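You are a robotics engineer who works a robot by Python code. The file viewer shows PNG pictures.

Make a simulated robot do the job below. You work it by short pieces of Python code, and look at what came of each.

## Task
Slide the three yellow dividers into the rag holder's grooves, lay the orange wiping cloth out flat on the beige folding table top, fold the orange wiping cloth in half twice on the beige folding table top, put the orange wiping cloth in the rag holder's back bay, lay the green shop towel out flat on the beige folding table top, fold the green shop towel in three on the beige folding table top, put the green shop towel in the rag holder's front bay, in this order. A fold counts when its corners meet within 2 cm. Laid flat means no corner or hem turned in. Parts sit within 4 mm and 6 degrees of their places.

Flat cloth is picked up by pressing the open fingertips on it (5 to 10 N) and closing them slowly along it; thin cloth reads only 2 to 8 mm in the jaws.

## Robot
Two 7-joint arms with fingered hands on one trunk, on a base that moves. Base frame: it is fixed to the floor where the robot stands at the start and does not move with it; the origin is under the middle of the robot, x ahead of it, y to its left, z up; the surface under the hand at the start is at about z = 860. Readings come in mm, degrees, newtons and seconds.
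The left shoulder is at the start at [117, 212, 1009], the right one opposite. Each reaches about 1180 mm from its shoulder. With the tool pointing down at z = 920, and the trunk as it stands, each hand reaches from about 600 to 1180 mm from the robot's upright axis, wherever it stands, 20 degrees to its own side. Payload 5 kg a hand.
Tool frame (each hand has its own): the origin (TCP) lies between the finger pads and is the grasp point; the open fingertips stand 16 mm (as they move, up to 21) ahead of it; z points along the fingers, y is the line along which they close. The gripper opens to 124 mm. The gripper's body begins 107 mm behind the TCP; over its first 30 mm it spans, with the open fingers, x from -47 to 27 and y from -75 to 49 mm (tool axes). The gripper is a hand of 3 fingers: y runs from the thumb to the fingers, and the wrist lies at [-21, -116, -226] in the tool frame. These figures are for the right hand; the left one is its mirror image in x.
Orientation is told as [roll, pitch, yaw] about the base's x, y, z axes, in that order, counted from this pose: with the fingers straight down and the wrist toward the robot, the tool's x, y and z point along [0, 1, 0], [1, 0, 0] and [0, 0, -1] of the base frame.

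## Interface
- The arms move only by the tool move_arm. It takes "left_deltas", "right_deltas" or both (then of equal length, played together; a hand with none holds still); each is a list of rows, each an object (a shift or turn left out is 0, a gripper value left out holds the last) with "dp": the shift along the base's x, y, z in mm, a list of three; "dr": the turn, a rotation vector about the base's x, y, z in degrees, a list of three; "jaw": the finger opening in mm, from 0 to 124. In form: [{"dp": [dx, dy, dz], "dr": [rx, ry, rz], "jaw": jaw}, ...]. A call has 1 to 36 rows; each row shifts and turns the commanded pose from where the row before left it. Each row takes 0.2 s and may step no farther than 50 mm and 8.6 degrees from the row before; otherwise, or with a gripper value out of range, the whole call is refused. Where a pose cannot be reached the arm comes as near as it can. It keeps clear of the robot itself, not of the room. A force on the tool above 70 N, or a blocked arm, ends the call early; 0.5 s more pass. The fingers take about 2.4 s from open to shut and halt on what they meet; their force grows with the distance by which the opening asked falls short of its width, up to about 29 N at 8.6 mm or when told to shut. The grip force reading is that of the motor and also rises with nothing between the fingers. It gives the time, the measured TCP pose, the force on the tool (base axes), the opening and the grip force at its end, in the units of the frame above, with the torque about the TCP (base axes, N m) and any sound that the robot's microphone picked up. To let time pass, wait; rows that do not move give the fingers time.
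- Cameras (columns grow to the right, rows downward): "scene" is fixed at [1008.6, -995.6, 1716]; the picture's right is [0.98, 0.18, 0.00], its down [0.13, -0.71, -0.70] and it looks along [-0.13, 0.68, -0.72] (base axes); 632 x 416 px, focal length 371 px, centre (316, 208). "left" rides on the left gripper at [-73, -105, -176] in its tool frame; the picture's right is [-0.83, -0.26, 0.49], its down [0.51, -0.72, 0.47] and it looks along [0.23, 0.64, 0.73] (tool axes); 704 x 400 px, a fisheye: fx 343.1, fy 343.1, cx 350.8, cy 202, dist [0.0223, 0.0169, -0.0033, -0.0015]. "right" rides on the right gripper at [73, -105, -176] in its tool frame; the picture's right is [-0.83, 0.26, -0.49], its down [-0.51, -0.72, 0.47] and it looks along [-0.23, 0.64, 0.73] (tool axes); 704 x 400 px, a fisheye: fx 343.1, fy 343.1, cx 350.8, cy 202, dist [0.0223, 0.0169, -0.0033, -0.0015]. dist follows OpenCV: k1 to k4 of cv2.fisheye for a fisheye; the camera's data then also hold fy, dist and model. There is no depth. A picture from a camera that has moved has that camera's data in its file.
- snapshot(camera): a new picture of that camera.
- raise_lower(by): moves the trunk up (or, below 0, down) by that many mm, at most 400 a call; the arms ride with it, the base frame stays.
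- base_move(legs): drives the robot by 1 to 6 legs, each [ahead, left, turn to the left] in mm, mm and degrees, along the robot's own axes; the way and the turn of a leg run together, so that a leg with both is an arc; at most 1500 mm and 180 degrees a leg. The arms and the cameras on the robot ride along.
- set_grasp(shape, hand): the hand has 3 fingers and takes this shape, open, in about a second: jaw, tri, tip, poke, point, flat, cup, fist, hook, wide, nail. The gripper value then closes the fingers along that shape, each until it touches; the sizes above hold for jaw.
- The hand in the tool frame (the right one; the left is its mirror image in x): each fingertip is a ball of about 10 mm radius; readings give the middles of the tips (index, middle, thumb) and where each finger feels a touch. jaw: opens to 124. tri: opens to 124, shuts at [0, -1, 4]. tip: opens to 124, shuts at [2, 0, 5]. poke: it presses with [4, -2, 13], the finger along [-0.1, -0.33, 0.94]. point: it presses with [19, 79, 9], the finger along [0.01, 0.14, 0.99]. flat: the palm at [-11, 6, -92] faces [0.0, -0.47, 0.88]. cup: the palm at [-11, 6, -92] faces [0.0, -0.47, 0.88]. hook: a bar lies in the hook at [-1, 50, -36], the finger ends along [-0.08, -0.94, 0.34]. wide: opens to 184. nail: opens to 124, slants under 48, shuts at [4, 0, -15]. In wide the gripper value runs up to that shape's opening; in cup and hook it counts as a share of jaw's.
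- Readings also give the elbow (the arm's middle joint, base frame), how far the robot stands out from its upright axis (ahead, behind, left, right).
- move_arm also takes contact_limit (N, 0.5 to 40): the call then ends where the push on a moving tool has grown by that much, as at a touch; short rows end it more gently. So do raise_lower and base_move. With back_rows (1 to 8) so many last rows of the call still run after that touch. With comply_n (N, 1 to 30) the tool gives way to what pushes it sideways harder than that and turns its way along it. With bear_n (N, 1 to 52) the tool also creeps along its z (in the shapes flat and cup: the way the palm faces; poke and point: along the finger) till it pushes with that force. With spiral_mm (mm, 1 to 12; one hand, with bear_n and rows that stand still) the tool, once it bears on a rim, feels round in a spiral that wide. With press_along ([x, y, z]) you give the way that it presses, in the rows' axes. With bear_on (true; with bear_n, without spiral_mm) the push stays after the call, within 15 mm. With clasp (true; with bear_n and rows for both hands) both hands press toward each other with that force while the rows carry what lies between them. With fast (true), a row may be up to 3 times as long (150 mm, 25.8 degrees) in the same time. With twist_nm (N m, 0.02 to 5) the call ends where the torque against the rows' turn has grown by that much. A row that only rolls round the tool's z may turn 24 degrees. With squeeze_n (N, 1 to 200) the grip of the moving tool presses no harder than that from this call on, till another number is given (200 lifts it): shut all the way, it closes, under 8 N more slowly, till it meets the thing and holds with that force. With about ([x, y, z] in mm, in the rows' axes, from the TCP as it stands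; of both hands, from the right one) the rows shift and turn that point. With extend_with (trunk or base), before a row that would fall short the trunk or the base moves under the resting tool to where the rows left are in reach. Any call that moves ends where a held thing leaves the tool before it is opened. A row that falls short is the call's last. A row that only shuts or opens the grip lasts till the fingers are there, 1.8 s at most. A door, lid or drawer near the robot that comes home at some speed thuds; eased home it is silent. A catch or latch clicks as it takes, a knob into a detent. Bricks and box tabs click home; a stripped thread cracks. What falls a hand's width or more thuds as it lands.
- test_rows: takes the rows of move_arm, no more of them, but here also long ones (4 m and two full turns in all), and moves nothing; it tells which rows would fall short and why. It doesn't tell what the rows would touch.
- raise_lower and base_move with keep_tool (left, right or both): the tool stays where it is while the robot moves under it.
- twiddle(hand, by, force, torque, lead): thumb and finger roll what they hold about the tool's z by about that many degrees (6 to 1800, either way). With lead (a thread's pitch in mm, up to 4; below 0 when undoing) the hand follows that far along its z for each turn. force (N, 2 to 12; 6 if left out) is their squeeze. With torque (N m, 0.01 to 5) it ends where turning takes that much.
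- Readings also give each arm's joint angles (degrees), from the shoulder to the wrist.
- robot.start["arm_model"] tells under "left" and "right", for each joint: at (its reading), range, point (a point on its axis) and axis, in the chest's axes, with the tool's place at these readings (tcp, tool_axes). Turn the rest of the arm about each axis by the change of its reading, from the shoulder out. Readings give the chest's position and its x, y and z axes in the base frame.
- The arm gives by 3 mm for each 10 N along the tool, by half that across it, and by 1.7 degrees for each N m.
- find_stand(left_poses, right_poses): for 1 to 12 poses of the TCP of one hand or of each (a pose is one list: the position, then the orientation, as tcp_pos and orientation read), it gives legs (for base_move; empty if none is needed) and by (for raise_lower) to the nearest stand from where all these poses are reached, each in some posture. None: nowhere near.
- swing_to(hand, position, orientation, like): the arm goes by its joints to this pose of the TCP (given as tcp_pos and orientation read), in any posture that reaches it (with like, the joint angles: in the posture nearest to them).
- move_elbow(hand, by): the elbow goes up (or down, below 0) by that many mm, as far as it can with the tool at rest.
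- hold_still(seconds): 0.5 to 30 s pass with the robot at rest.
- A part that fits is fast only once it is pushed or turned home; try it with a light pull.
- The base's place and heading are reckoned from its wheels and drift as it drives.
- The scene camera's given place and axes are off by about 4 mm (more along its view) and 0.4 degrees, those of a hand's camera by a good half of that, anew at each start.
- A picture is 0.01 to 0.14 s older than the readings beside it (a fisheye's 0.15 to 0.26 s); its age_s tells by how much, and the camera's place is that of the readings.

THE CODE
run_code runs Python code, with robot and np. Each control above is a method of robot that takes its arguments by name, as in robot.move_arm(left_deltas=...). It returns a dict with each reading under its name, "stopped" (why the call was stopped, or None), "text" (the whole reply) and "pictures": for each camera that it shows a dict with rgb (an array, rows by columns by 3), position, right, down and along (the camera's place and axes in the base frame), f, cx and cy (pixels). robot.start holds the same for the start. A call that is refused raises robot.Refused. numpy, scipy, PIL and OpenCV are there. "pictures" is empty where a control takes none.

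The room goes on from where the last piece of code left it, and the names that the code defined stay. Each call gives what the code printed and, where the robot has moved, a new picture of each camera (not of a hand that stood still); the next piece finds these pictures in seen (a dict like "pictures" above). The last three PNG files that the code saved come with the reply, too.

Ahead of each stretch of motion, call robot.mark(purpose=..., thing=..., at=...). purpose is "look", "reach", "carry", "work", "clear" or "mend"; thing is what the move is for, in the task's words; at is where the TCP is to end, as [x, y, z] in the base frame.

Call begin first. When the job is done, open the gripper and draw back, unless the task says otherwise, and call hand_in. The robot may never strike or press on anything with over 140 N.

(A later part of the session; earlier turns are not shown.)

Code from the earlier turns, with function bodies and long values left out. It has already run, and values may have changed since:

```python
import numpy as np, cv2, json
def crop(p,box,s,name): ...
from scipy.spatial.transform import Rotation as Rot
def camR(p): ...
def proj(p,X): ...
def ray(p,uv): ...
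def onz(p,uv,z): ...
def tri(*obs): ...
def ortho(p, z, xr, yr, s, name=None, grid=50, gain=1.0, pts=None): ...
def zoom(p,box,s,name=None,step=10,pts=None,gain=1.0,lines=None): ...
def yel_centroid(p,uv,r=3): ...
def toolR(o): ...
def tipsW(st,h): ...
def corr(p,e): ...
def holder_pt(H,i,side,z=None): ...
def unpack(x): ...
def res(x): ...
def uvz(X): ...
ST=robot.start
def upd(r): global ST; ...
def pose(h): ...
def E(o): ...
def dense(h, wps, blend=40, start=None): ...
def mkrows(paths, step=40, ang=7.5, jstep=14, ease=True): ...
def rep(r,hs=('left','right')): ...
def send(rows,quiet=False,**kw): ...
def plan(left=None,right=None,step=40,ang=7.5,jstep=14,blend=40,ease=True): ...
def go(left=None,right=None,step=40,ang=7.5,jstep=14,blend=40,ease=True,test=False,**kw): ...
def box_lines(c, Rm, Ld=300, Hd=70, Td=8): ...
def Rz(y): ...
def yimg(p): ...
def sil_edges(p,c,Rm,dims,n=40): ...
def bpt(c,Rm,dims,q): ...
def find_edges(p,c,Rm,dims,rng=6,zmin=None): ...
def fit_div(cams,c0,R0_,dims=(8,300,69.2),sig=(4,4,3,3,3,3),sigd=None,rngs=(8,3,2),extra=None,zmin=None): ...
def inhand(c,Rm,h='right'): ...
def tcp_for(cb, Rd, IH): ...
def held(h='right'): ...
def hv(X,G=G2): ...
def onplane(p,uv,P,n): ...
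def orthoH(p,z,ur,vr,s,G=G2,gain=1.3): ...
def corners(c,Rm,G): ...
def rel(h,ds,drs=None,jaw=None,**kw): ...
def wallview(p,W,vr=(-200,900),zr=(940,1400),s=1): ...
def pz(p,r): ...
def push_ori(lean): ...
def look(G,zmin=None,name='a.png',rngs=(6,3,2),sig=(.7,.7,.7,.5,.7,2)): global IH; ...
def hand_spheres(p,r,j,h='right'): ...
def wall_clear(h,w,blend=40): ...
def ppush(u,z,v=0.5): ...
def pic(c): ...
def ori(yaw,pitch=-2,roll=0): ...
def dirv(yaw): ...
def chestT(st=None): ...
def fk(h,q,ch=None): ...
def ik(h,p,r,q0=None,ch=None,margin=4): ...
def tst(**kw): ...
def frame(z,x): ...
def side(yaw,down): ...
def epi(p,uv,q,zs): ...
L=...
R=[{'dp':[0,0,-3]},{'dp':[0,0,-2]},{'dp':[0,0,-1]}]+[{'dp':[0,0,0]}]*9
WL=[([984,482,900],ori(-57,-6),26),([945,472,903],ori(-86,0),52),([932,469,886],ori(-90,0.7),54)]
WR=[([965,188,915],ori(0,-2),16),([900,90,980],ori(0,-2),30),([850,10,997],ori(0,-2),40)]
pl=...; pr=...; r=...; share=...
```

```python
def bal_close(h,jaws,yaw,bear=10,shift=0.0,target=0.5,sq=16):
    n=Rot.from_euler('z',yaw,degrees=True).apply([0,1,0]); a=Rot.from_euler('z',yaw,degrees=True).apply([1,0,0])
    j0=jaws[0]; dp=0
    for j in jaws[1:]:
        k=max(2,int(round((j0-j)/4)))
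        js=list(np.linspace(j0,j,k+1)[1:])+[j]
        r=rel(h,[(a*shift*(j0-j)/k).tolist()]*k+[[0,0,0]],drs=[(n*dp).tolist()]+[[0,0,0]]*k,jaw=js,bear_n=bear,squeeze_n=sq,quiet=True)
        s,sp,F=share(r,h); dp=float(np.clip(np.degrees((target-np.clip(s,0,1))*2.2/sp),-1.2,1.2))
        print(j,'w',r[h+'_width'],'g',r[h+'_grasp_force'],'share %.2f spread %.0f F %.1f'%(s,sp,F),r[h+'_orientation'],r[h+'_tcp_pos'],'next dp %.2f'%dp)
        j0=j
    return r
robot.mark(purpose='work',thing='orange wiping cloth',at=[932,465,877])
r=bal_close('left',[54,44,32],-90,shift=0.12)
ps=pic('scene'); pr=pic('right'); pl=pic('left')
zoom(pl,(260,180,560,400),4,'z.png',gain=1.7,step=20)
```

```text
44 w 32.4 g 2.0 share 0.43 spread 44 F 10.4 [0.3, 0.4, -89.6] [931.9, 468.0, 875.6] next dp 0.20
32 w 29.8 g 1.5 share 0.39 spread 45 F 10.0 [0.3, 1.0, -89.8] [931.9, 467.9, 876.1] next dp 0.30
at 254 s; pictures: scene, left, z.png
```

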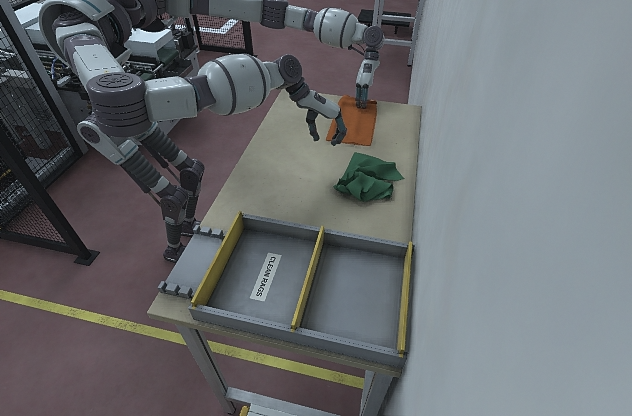

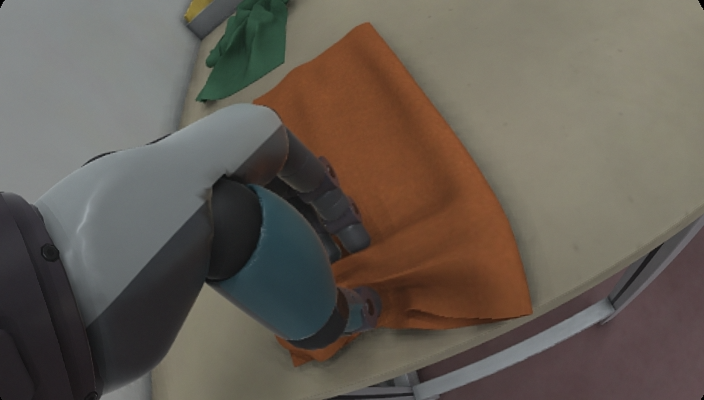

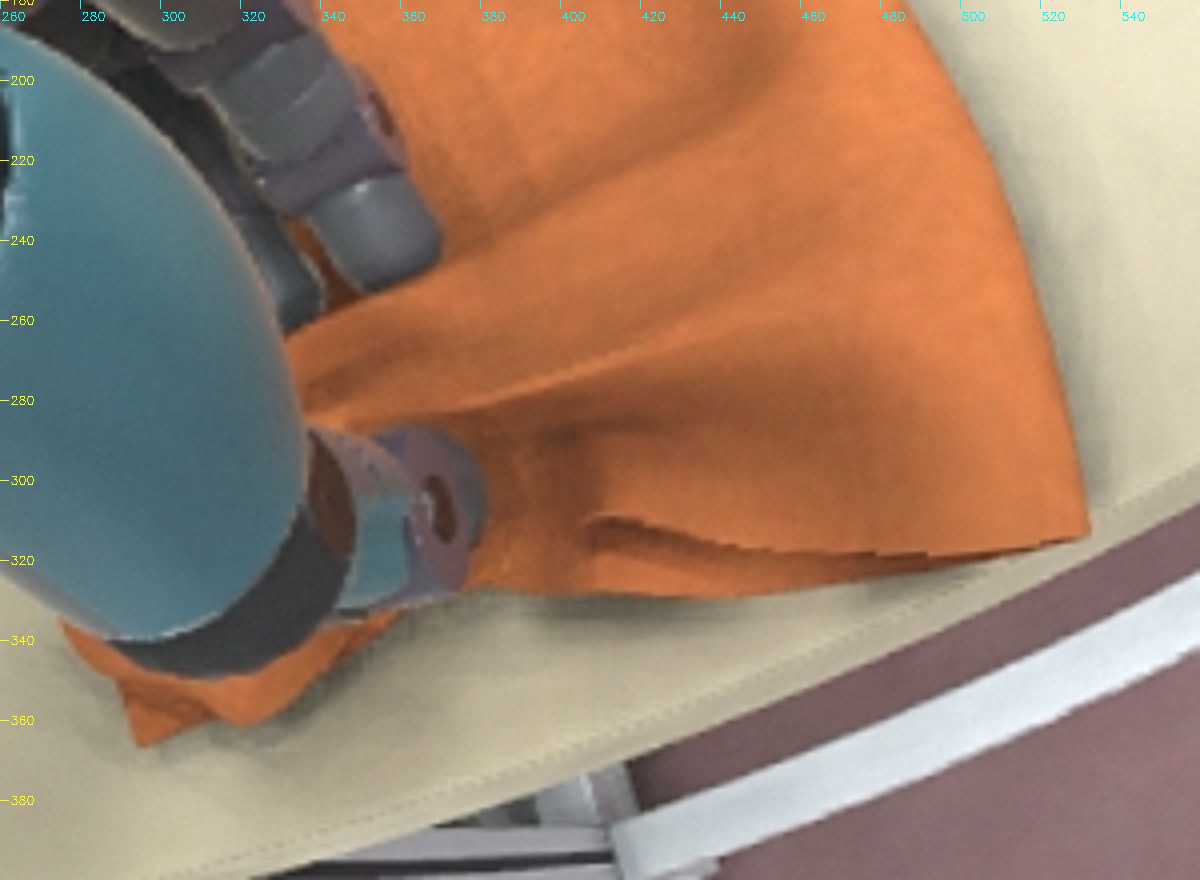

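```python
r=rel('left',[[0,-0.3,0]]*5+[[0,0,0]]*2,drs=[[0.3,0,0]]+[[0,0,0]]*6,jaw=[24,18,12,6,0,0,0],bear_n=8,squeeze_n=18)
print(tipsW(ST,'left'))
ps=pic('scene'); pr=pic('right'); pl=pic('left')
zoom(pl,(260,180,560,400),4,'z.png',gain=1.7,step=20)
zoom(ps,(310,85,400,160),11,'z2.png',gain=1.5)
ortho(pr,864,(780,1060),(130,540),2.4,'o2.png',gain=1.6,grid=20)
```

```text
left [931.5, 466.0, 875.4] [0.2, 1.0, -89.8] F [-1.6, 1.1, 9.2] T [-0.02, 0.08, -0.02] w 13.5 g 18.3
  | left joints allow a turn about the tool's z of: [20.0, -230.0]
[[923.46 453.13 871.95]
 [946.36 452.39 872.91]
 [930.98 473.63 873.93]]
at 256 s; pictures: scene, left, z.png, z2.png, o2.png
```

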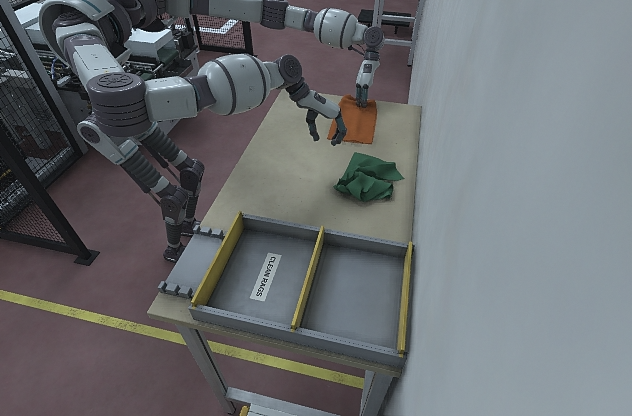

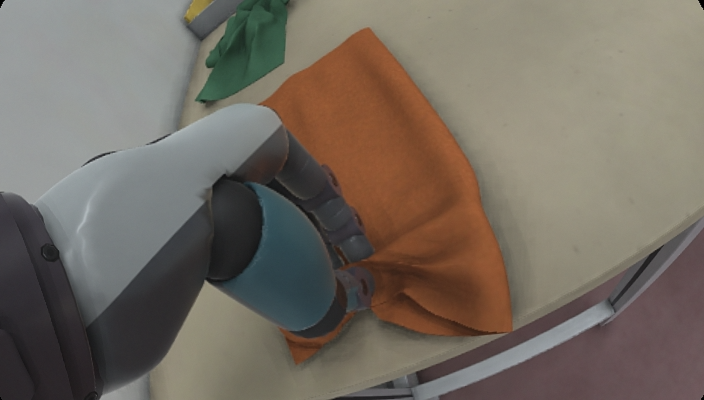

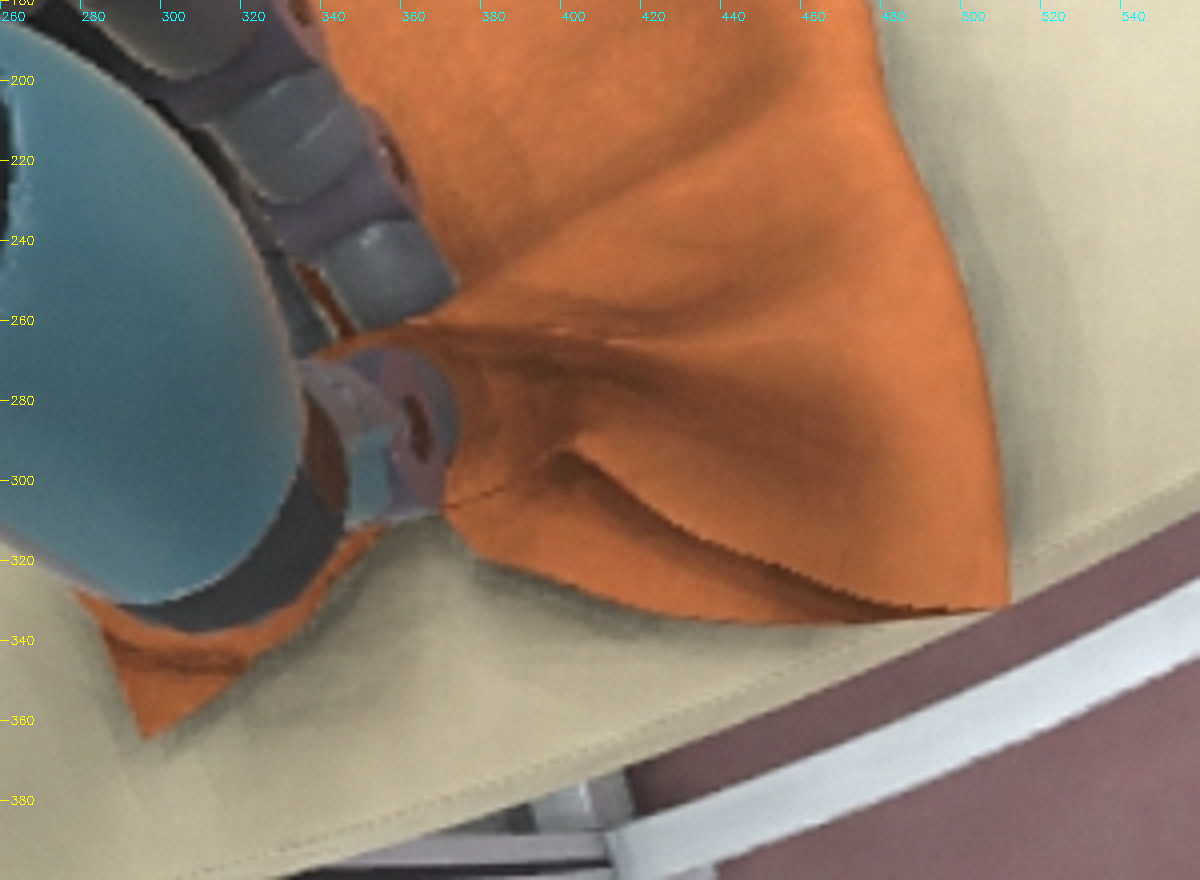

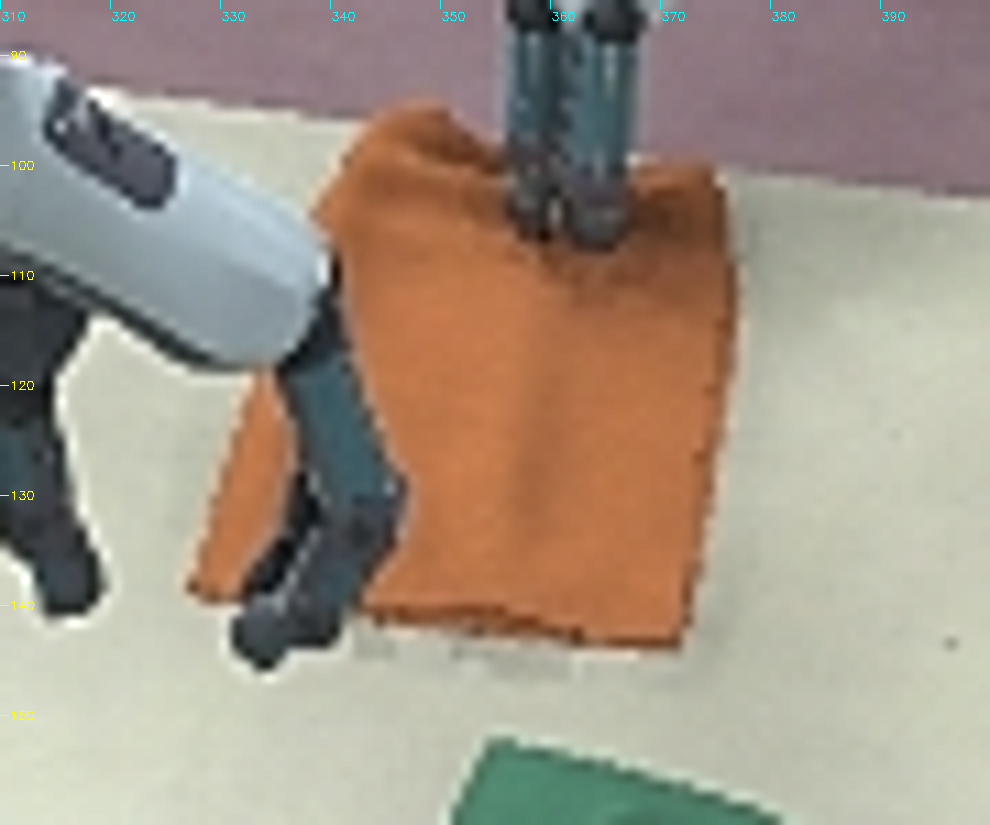

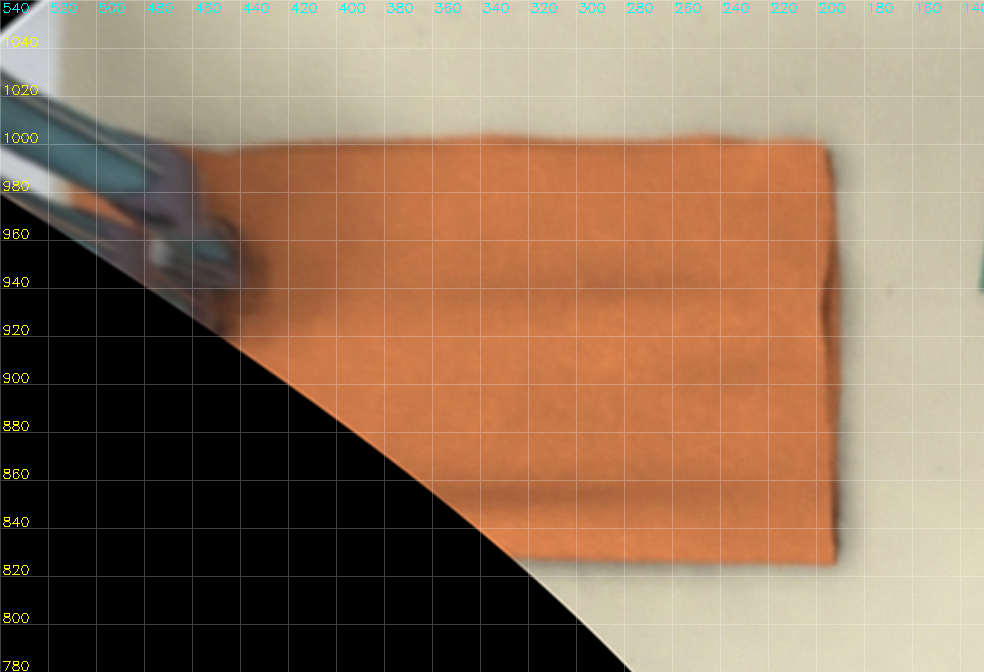

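```python
yz=[(460,895,1),(420,935,3),(366,962,6),(318,930,12),(298,912,14)]
WL=[([931,y,z],ori(-90,p),None) for y,z,p in yz]
r=tst(left=WL,step=18,blend=25)
if 'every row' in r['text']:
    robot.mark(purpose='work',thing='orange wiping cloth',at=[931,298,910])
    r=go(left=WL,step=18,blend=25)
    ps=pic('scene'); pr=pic('right'); pl=pic('left')
    zoom(ps,(310,85,400,160),11,'z2.png',gain=1.5)
    ortho(pr,864,(780,1060),(130,540),2.4,'o2.png',gain=1.6,grid=20)
    ortho(pl,868,(780,1060),(130,540),2.4,'o.png',gain=1.6,grid=20)
```

```text
14 rows: every row is in reach
left [932.3, 298.6, 908.6] [-0.2, 14.0, -90.0] F [0.4, 0.3, 0.3] T [0.02, -0.02, 0.0] w 5.7 g 18.2
  | left joints allow a turn about the tool's z of: [30.0, -200.0]
at 259 s; pictures: scene, left, z2.png, o2.png, o.png
```

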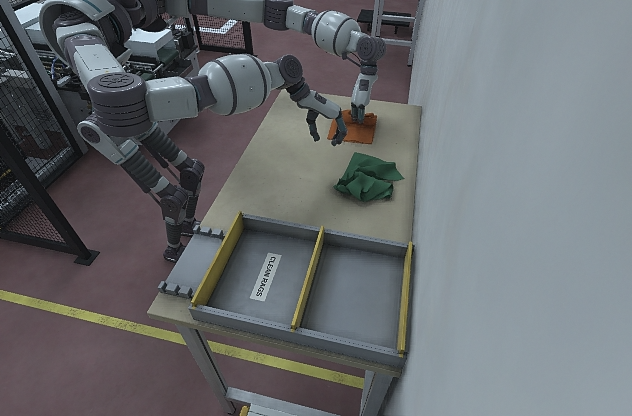

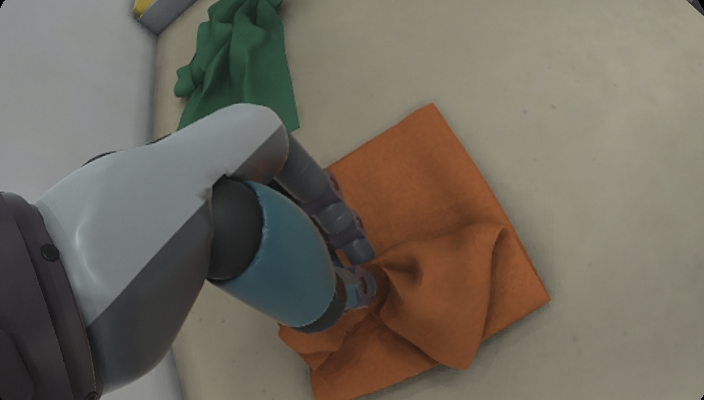

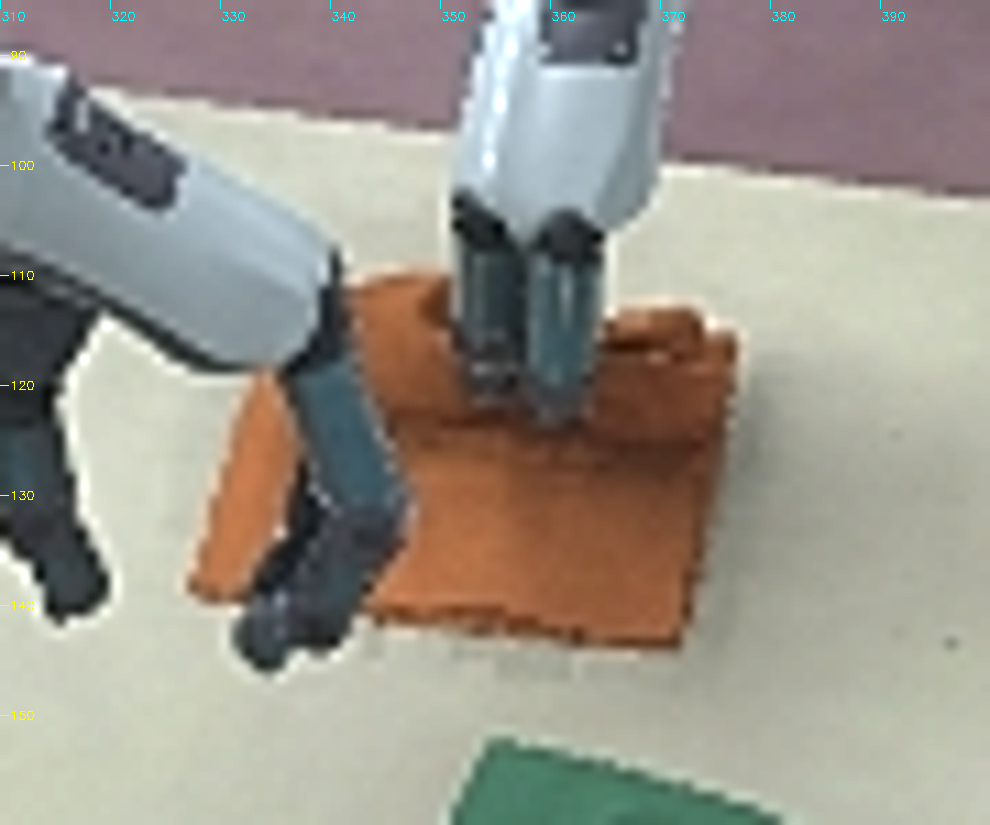

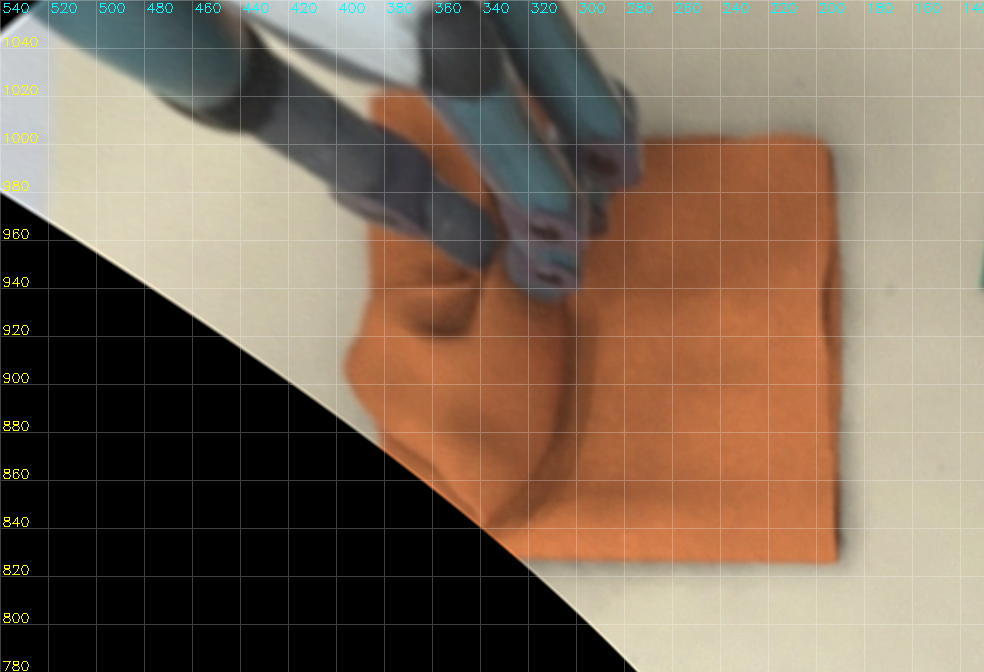

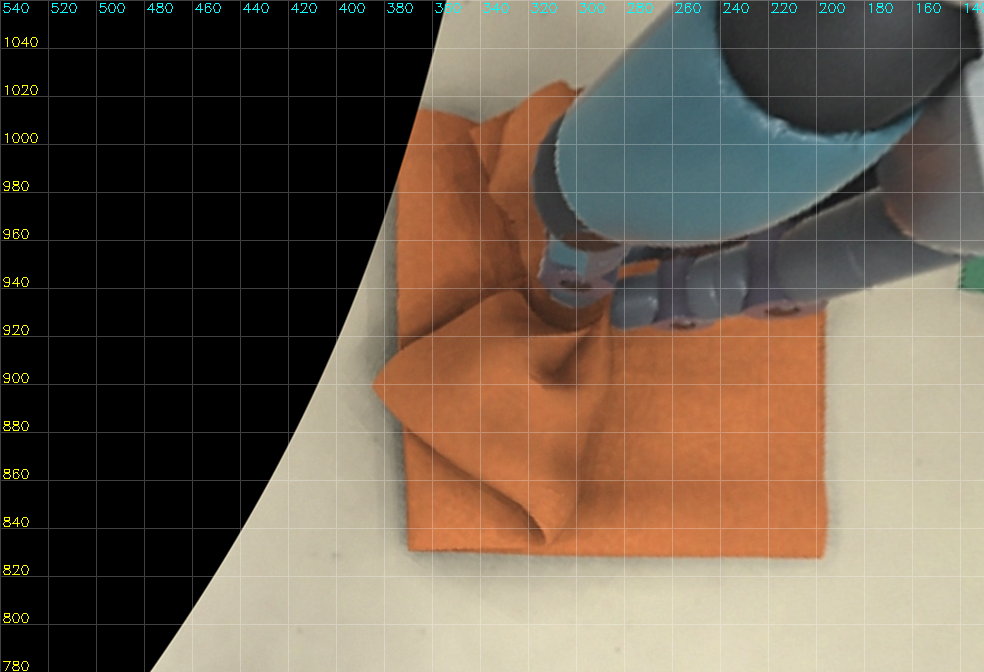

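```python
WL=[([930,262,894],ori(-90,8),None)]
robot.mark(purpose='work',thing='orange wiping cloth',at=[930,262,892])
r=go(left=WL,step=10,blend=10)
ps=pic('scene'); pr=pic('right'); pl=pic('left')
zoom(ps,(310,85,400,160),11,'z2.png',gain=1.5)
ortho(pr,864,(780,1060),(130,440),3,'o2.png',gain=1.6,grid=20)
ortho(pl,868,(780,1060),(130,440),3,'o.png',gain=1.6,grid=20)
```

```text
left [929.3, 262.3, 892.7] [0.1, 8.2, -90.0] F [0.3, -0.9, 0.2] T [0.0, 0.0, -0.03] w 5.7 g 17.8
  | left joints allow a turn about the tool's z of: [30.0, -200.0]
at 261 s; pictures: scene, left, z2.png, o2.png, o.png
```

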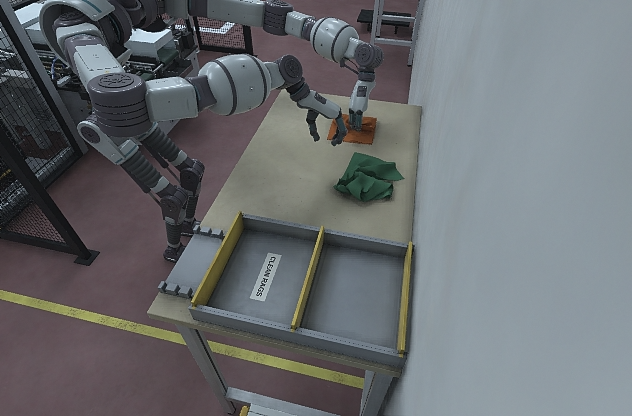

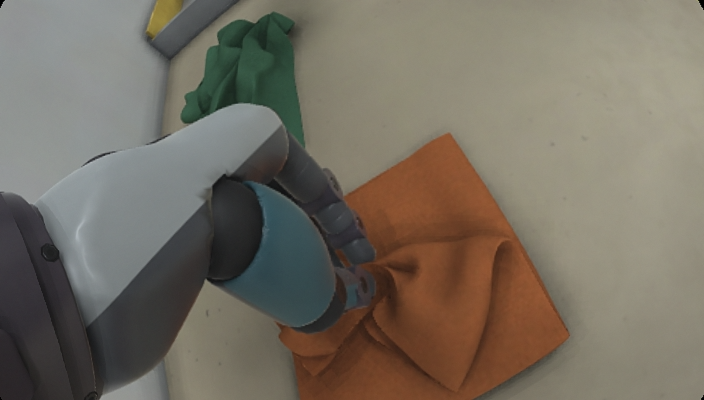

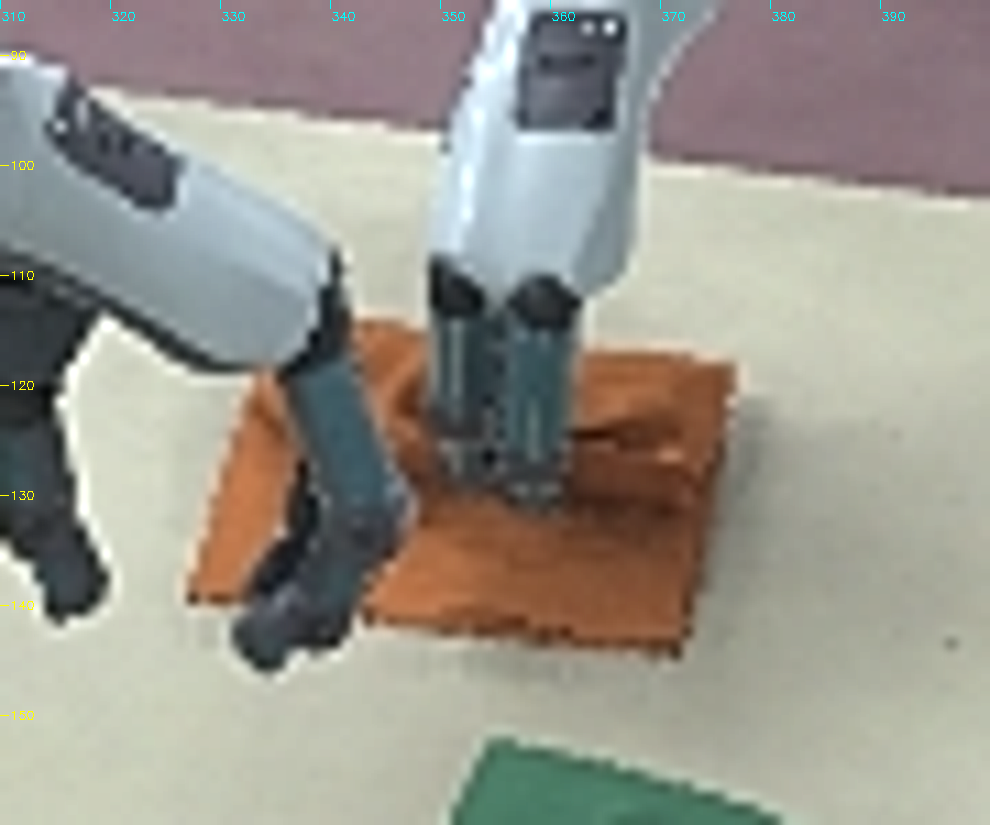

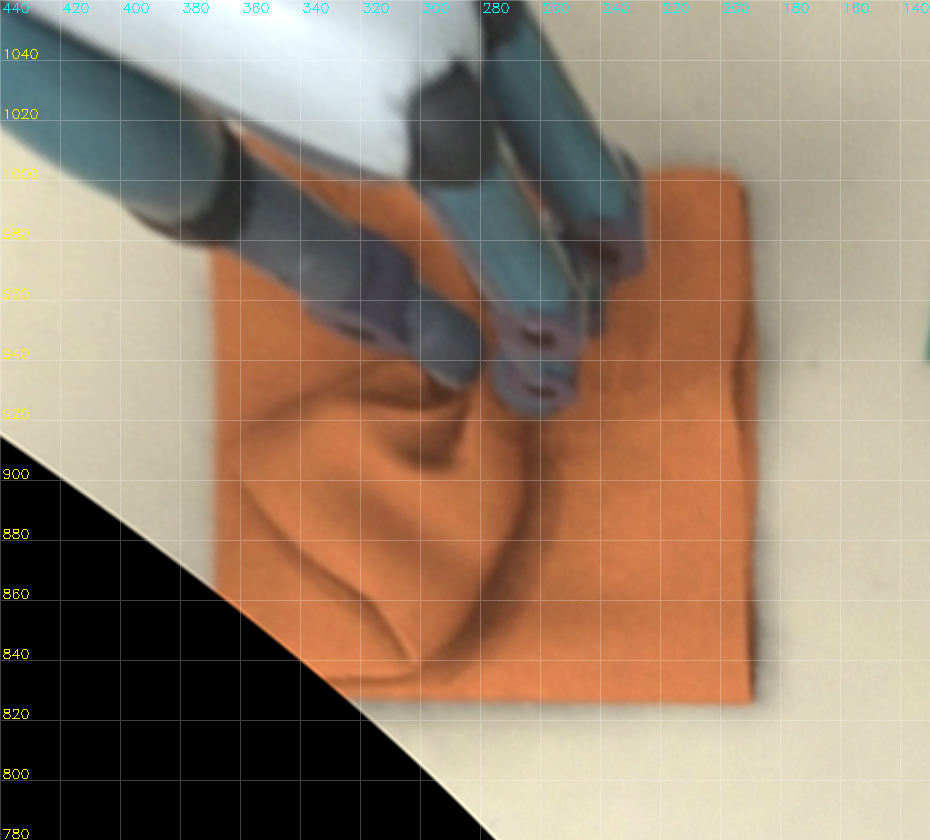

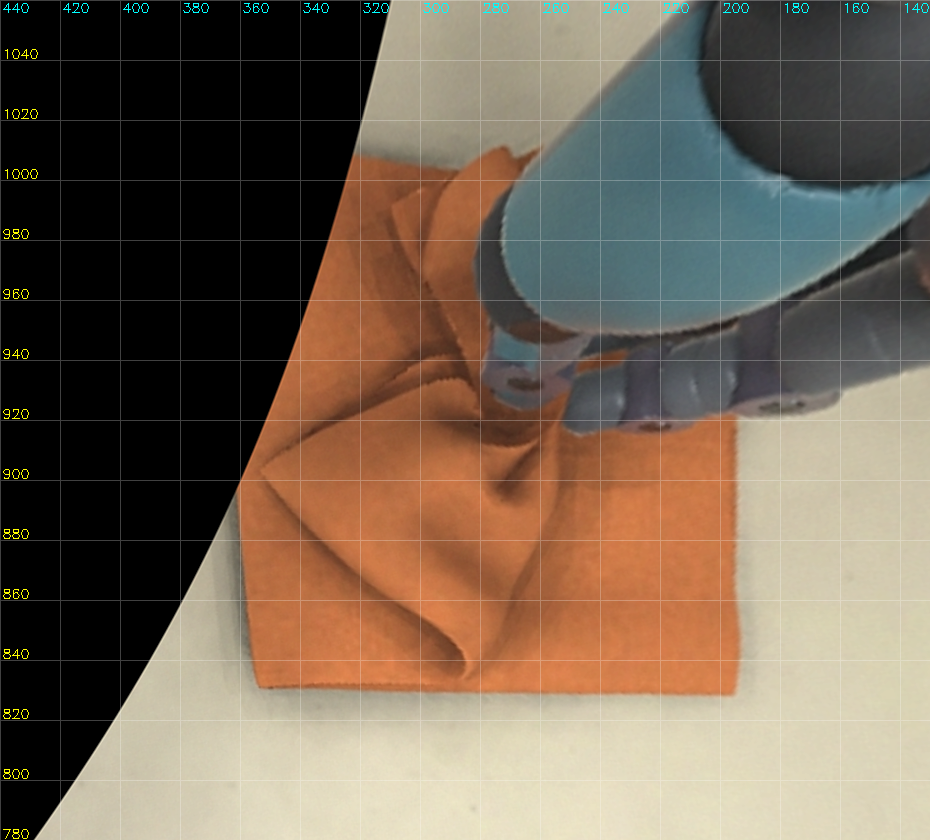

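```python
robot.mark(purpose='work',thing='orange wiping cloth',at=[930,190,892])
ds=[[0,-3,0],[0,-5,0],[0,-5,0],[0,-8,0],[0,-12,0],[0,-12,0],[0,-12,0],[0,-12,0],[0,-8,0]]
drs=[[-3,0,0]]*4+[[0,0,0]]*5
r=rel('left',ds,drs=drs,jaw=[14,24,32,36,36,36,36,36,36])
ps=pic('scene'); pr=pic('right'); pl=pic('left')
zoom(ps,(310,85,400,160),11,'z2.png',gain=1.5)
ortho(pr,864,(780,1060),(130,440),3,'o2.png',gain=1.6,grid=20)
ortho(pl,868,(780,1060),(130,440),3,'o.png',gain=1.6,grid=20)
```

```text
left [927.6, 182.6, 892.4] [0.0, -4.0, -90.2] F [-0.4, -1.1, 0.7] T [0.02, 0.01, -0.03] w 36.0 g 0.1
  | left joints allow a turn about the tool's z of: [30.0, -200.0]
at 263 s; pictures: scene, left, z2.png, o2.png, o.png
```

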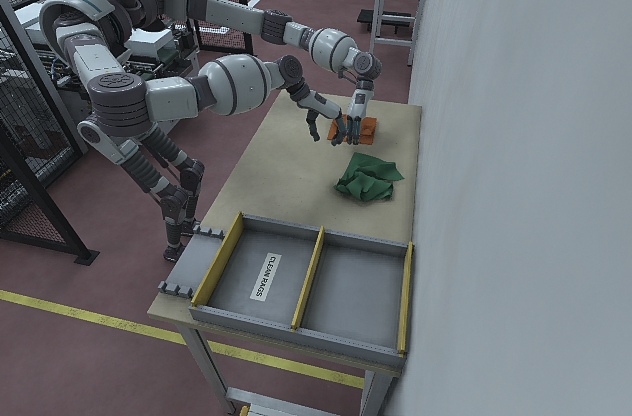

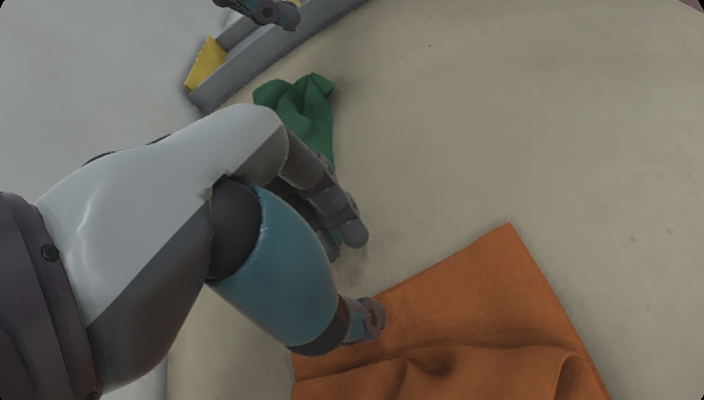

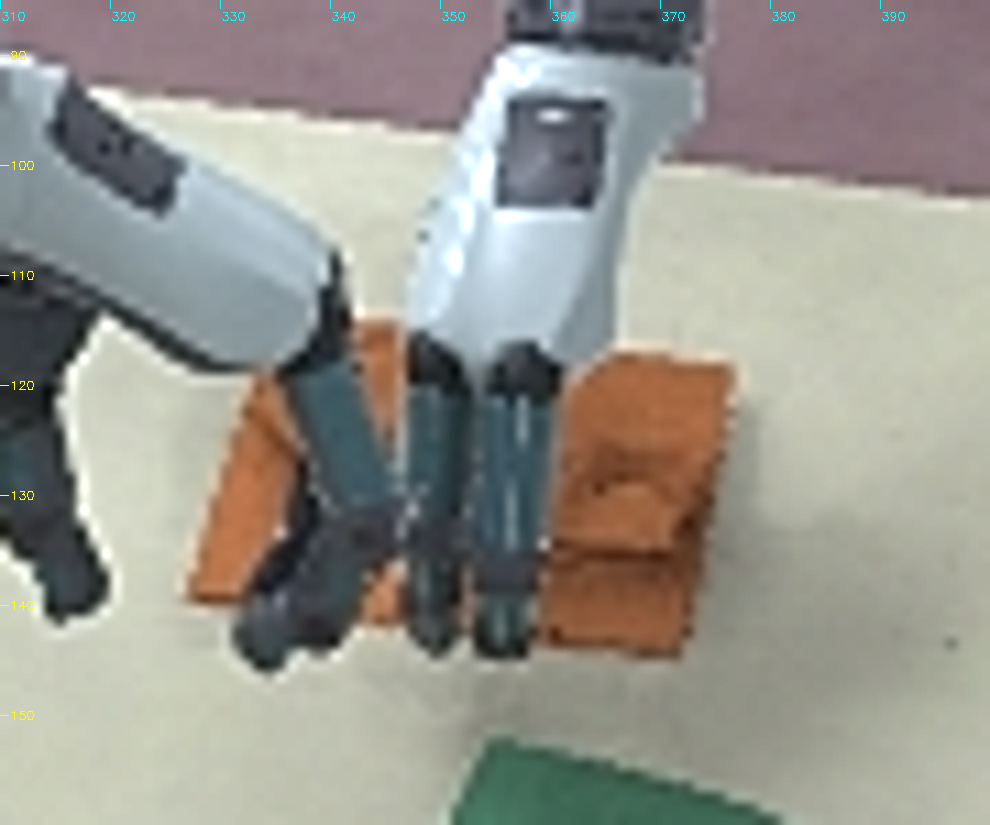

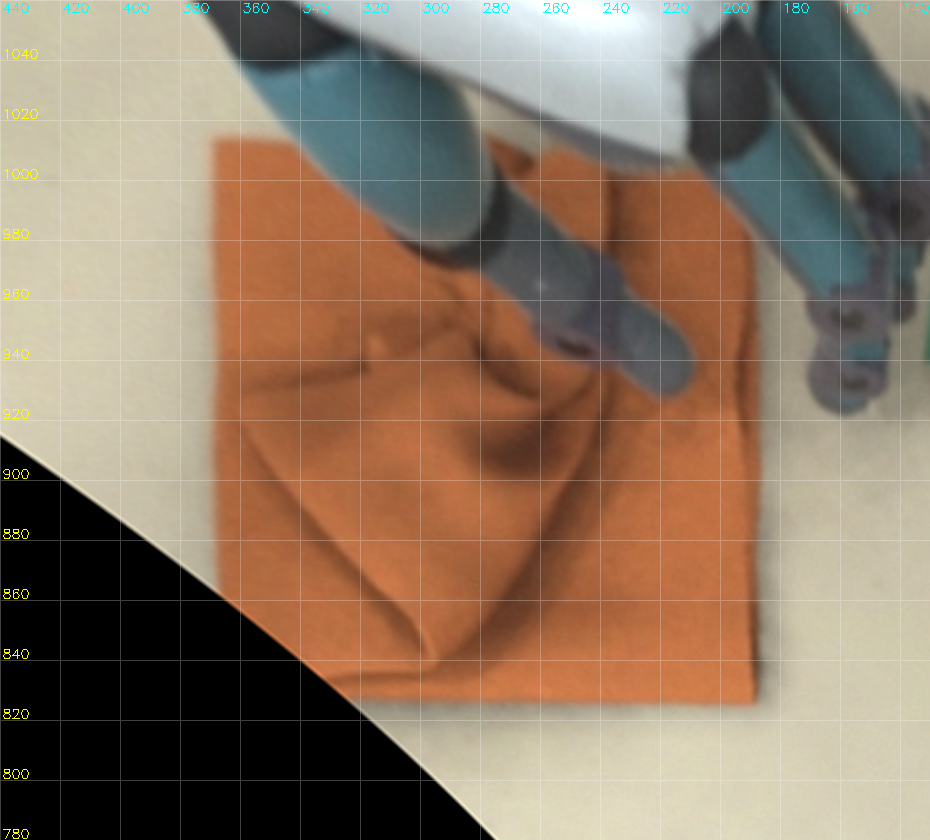

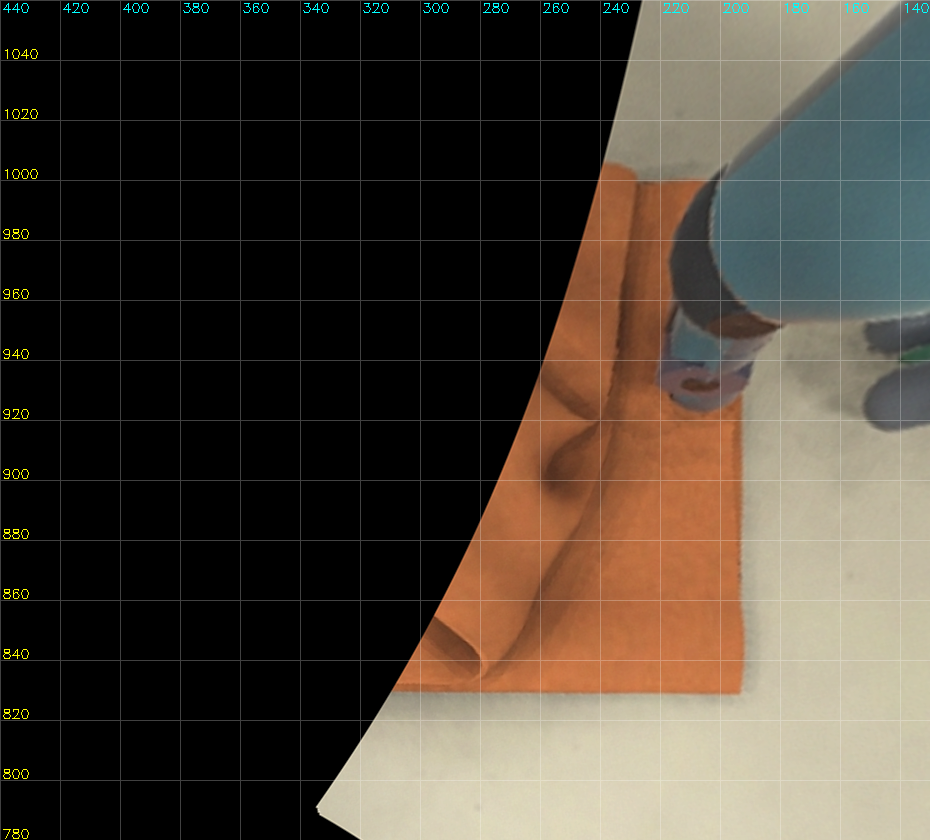

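```python
WL=[([927,190,935],ori(-90,-4),36),([920,300,965],ori(-90,-2),36),([918,330,960],ori(-90,-2),36)]
r=tst(left=WL,step=30,blend=25)
if 'every row' in r['text']:
    robot.mark(purpose='mend',thing='orange wiping cloth',at=[918,330,960])
    r=go(left=WL,step=30,blend=25)
    ps=pic('scene'); pr=pic('right'); pl=pic('left')
    zoom(pl,(280,120,520,340),4.5,'z2.png',gain=1.8,step=20)
    zoom(pr,(0,70,220,260),5,'z.png',gain=1.7,step=20)
    ortho(pl,878,(780,1060),(130,440),3,'o.png',gain=1.6,grid=20)
```

```text
8 rows: every row is in reach
left [916.9, 332.8, 961.1] [0.1, -2.1, -89.7] F [0.4, -0.1, 0.2] T [0.01, 0.01, -0.02] w 35.8 g 0.0
  | left joints allow a turn about the tool's z of: [50.0, -240.0]
at 265 s; pictures: scene, left, z2.png, z.png, o.png
```

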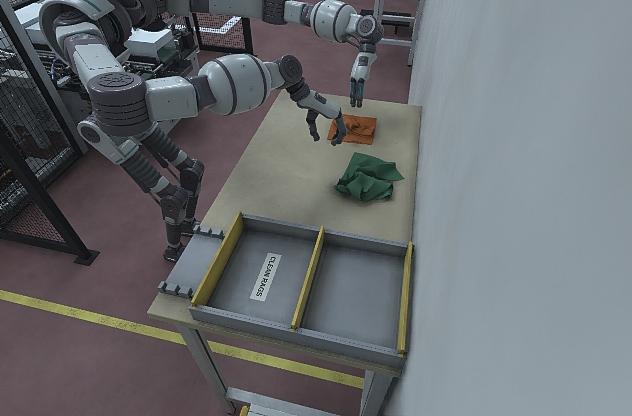

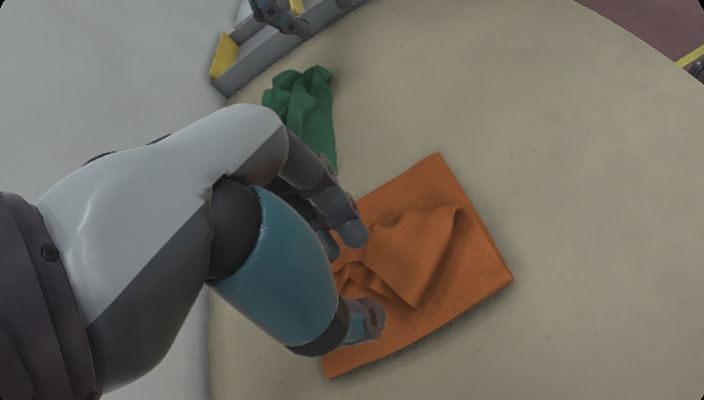

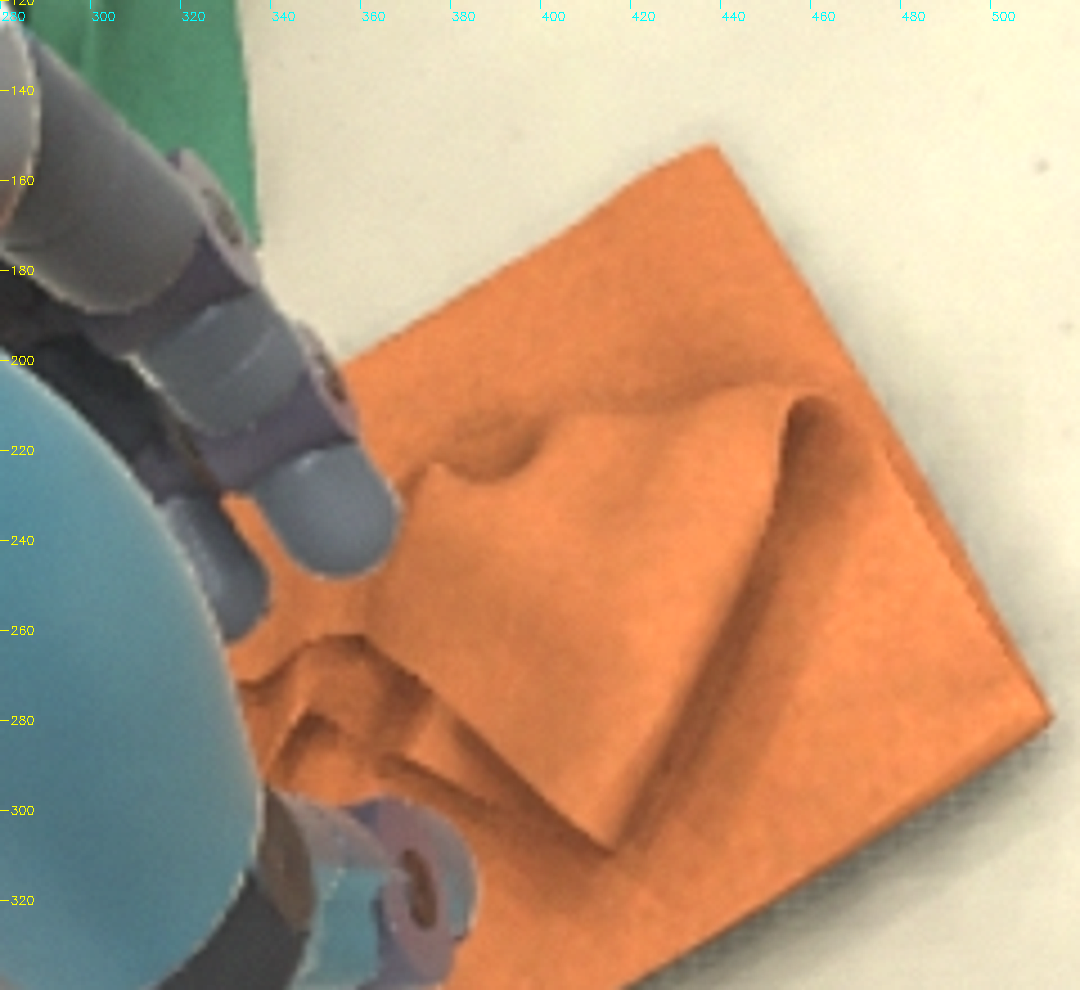

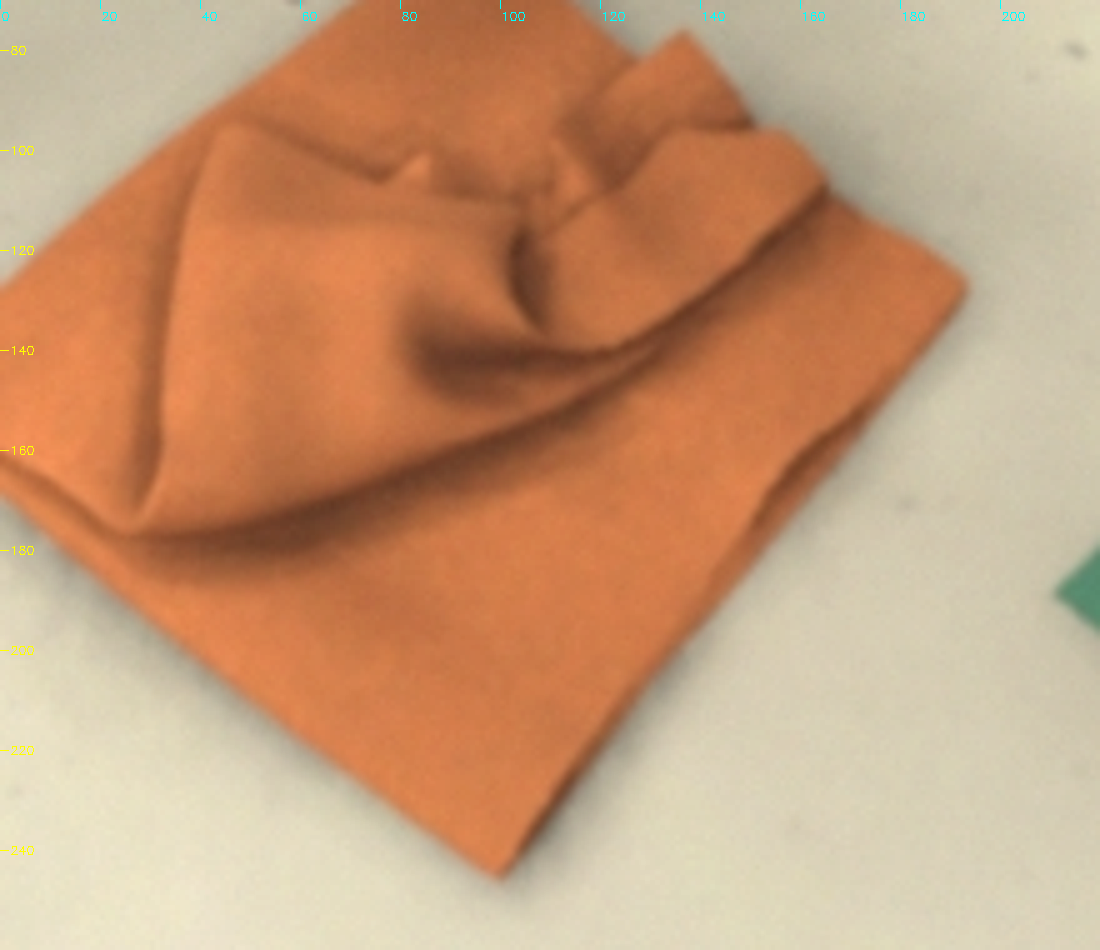

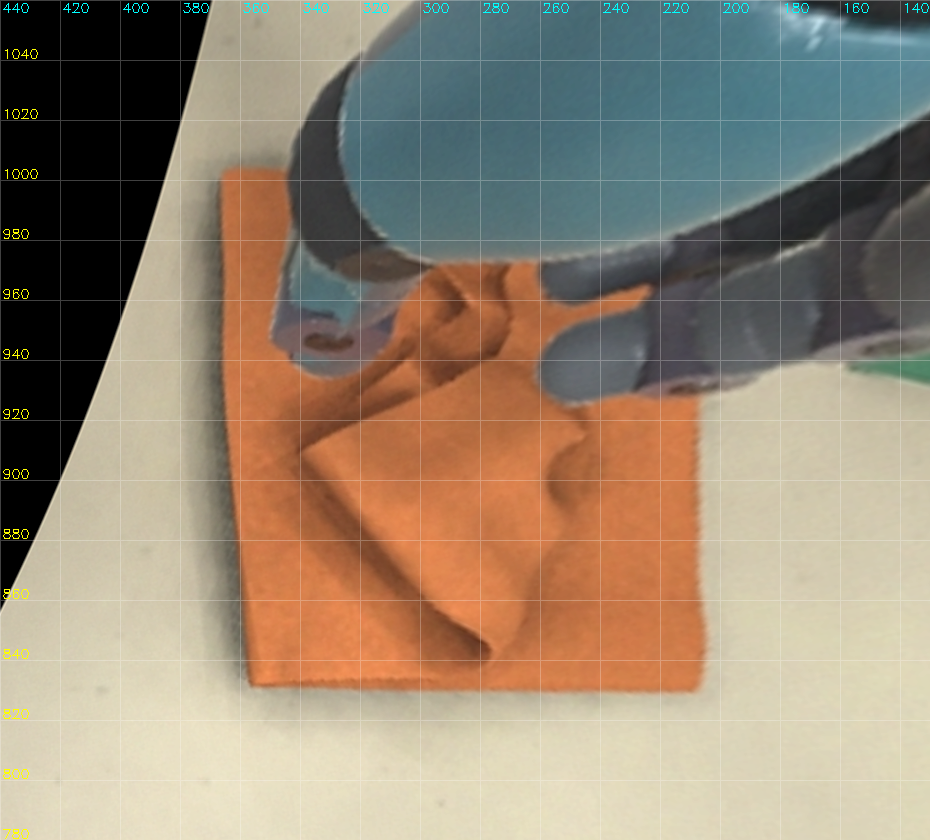

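```python
print('tip',tri((pl,(416,309)),(pr,(46,94))))
print('loop top',tri((pl,(457,207.5)),(pr,(28,171))))
print('notch',tri((pl,(360,261)),(pr,(104,111))))
print('dimple',tri((pl,(376,222.5)),(pr,(109,138))))
print('F2 near',onz(pl,(514,279),870),'B near',tri((pl,(438.5,152)),(pr,(100,246))))
print('C/B far',onz(pr,(194,127),866))
for z in (875,880,885,890): print(z,'Dcorner',onz(pr,(137,76),z),'A',onz(pr,(157,96),z),'F1 mid L',onz(pl,(440,255),z),onz(pl,(428,283),z),'R',onz(pr,(34,135),z),onz(pr,(39,110),z))
zoom(ps,(325,108,385,150),18,'z2.png',gain=1.5,step=5)
```

```text
tip (array([910.5 , 341.69, 884.96]), [4.2, 3.1])
loop top (array([839.23, 281.56, 886.37]), [4.0, 3.7])
notch (array([940.44, 276.  , 880.72]), [0.6, 0.5])
dimple (array([914.67, 246.51, 881.36]), [0.6, 0.5])
F2 near [830.62 353.17 870.  ] B near (array([827.76, 189.31, 857.93]), [0.6, 0.7])
C/B far [998.17 190.25 866.  ]
875 Dcorner [1011.73  289.15  875.  ] A [1001.26  248.65  875.  ] F1 mid L [874.02 305.6  875.  ] [892.59 323.16 875.  ] R [873.06 317.15 875.  ] [899.27 338.78 875.  ]
880 Dcorner [1007.15  285.65  880.  ] A [996.85 245.83 880.  ] F1 mid L [873.48 308.26 880.  ] [891.69 325.48 880.  ] R [870.83 313.18 880.  ] [896.59 334.44 880.  ]
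885 Dcorner [1002.57  282.14  885.  ] A [992.45 243.01 885.  ] F1 mid L [872.94 310.93 885.  ] [890.78 327.8  885.  ] R [868.59 309.2  885.  ] [893.91 330.1  885.  ]
890 Dcorner [997.99 278.64 890.  ] A [988.05 240.19 890.  ] F1 mid L [872.4  313.59 890.  ] [889.88 330.12 890.  ] R [866.36 305.22 890.  ] [891.24 325.75 890.  ]
at 265 s; pictures: z2.png
```

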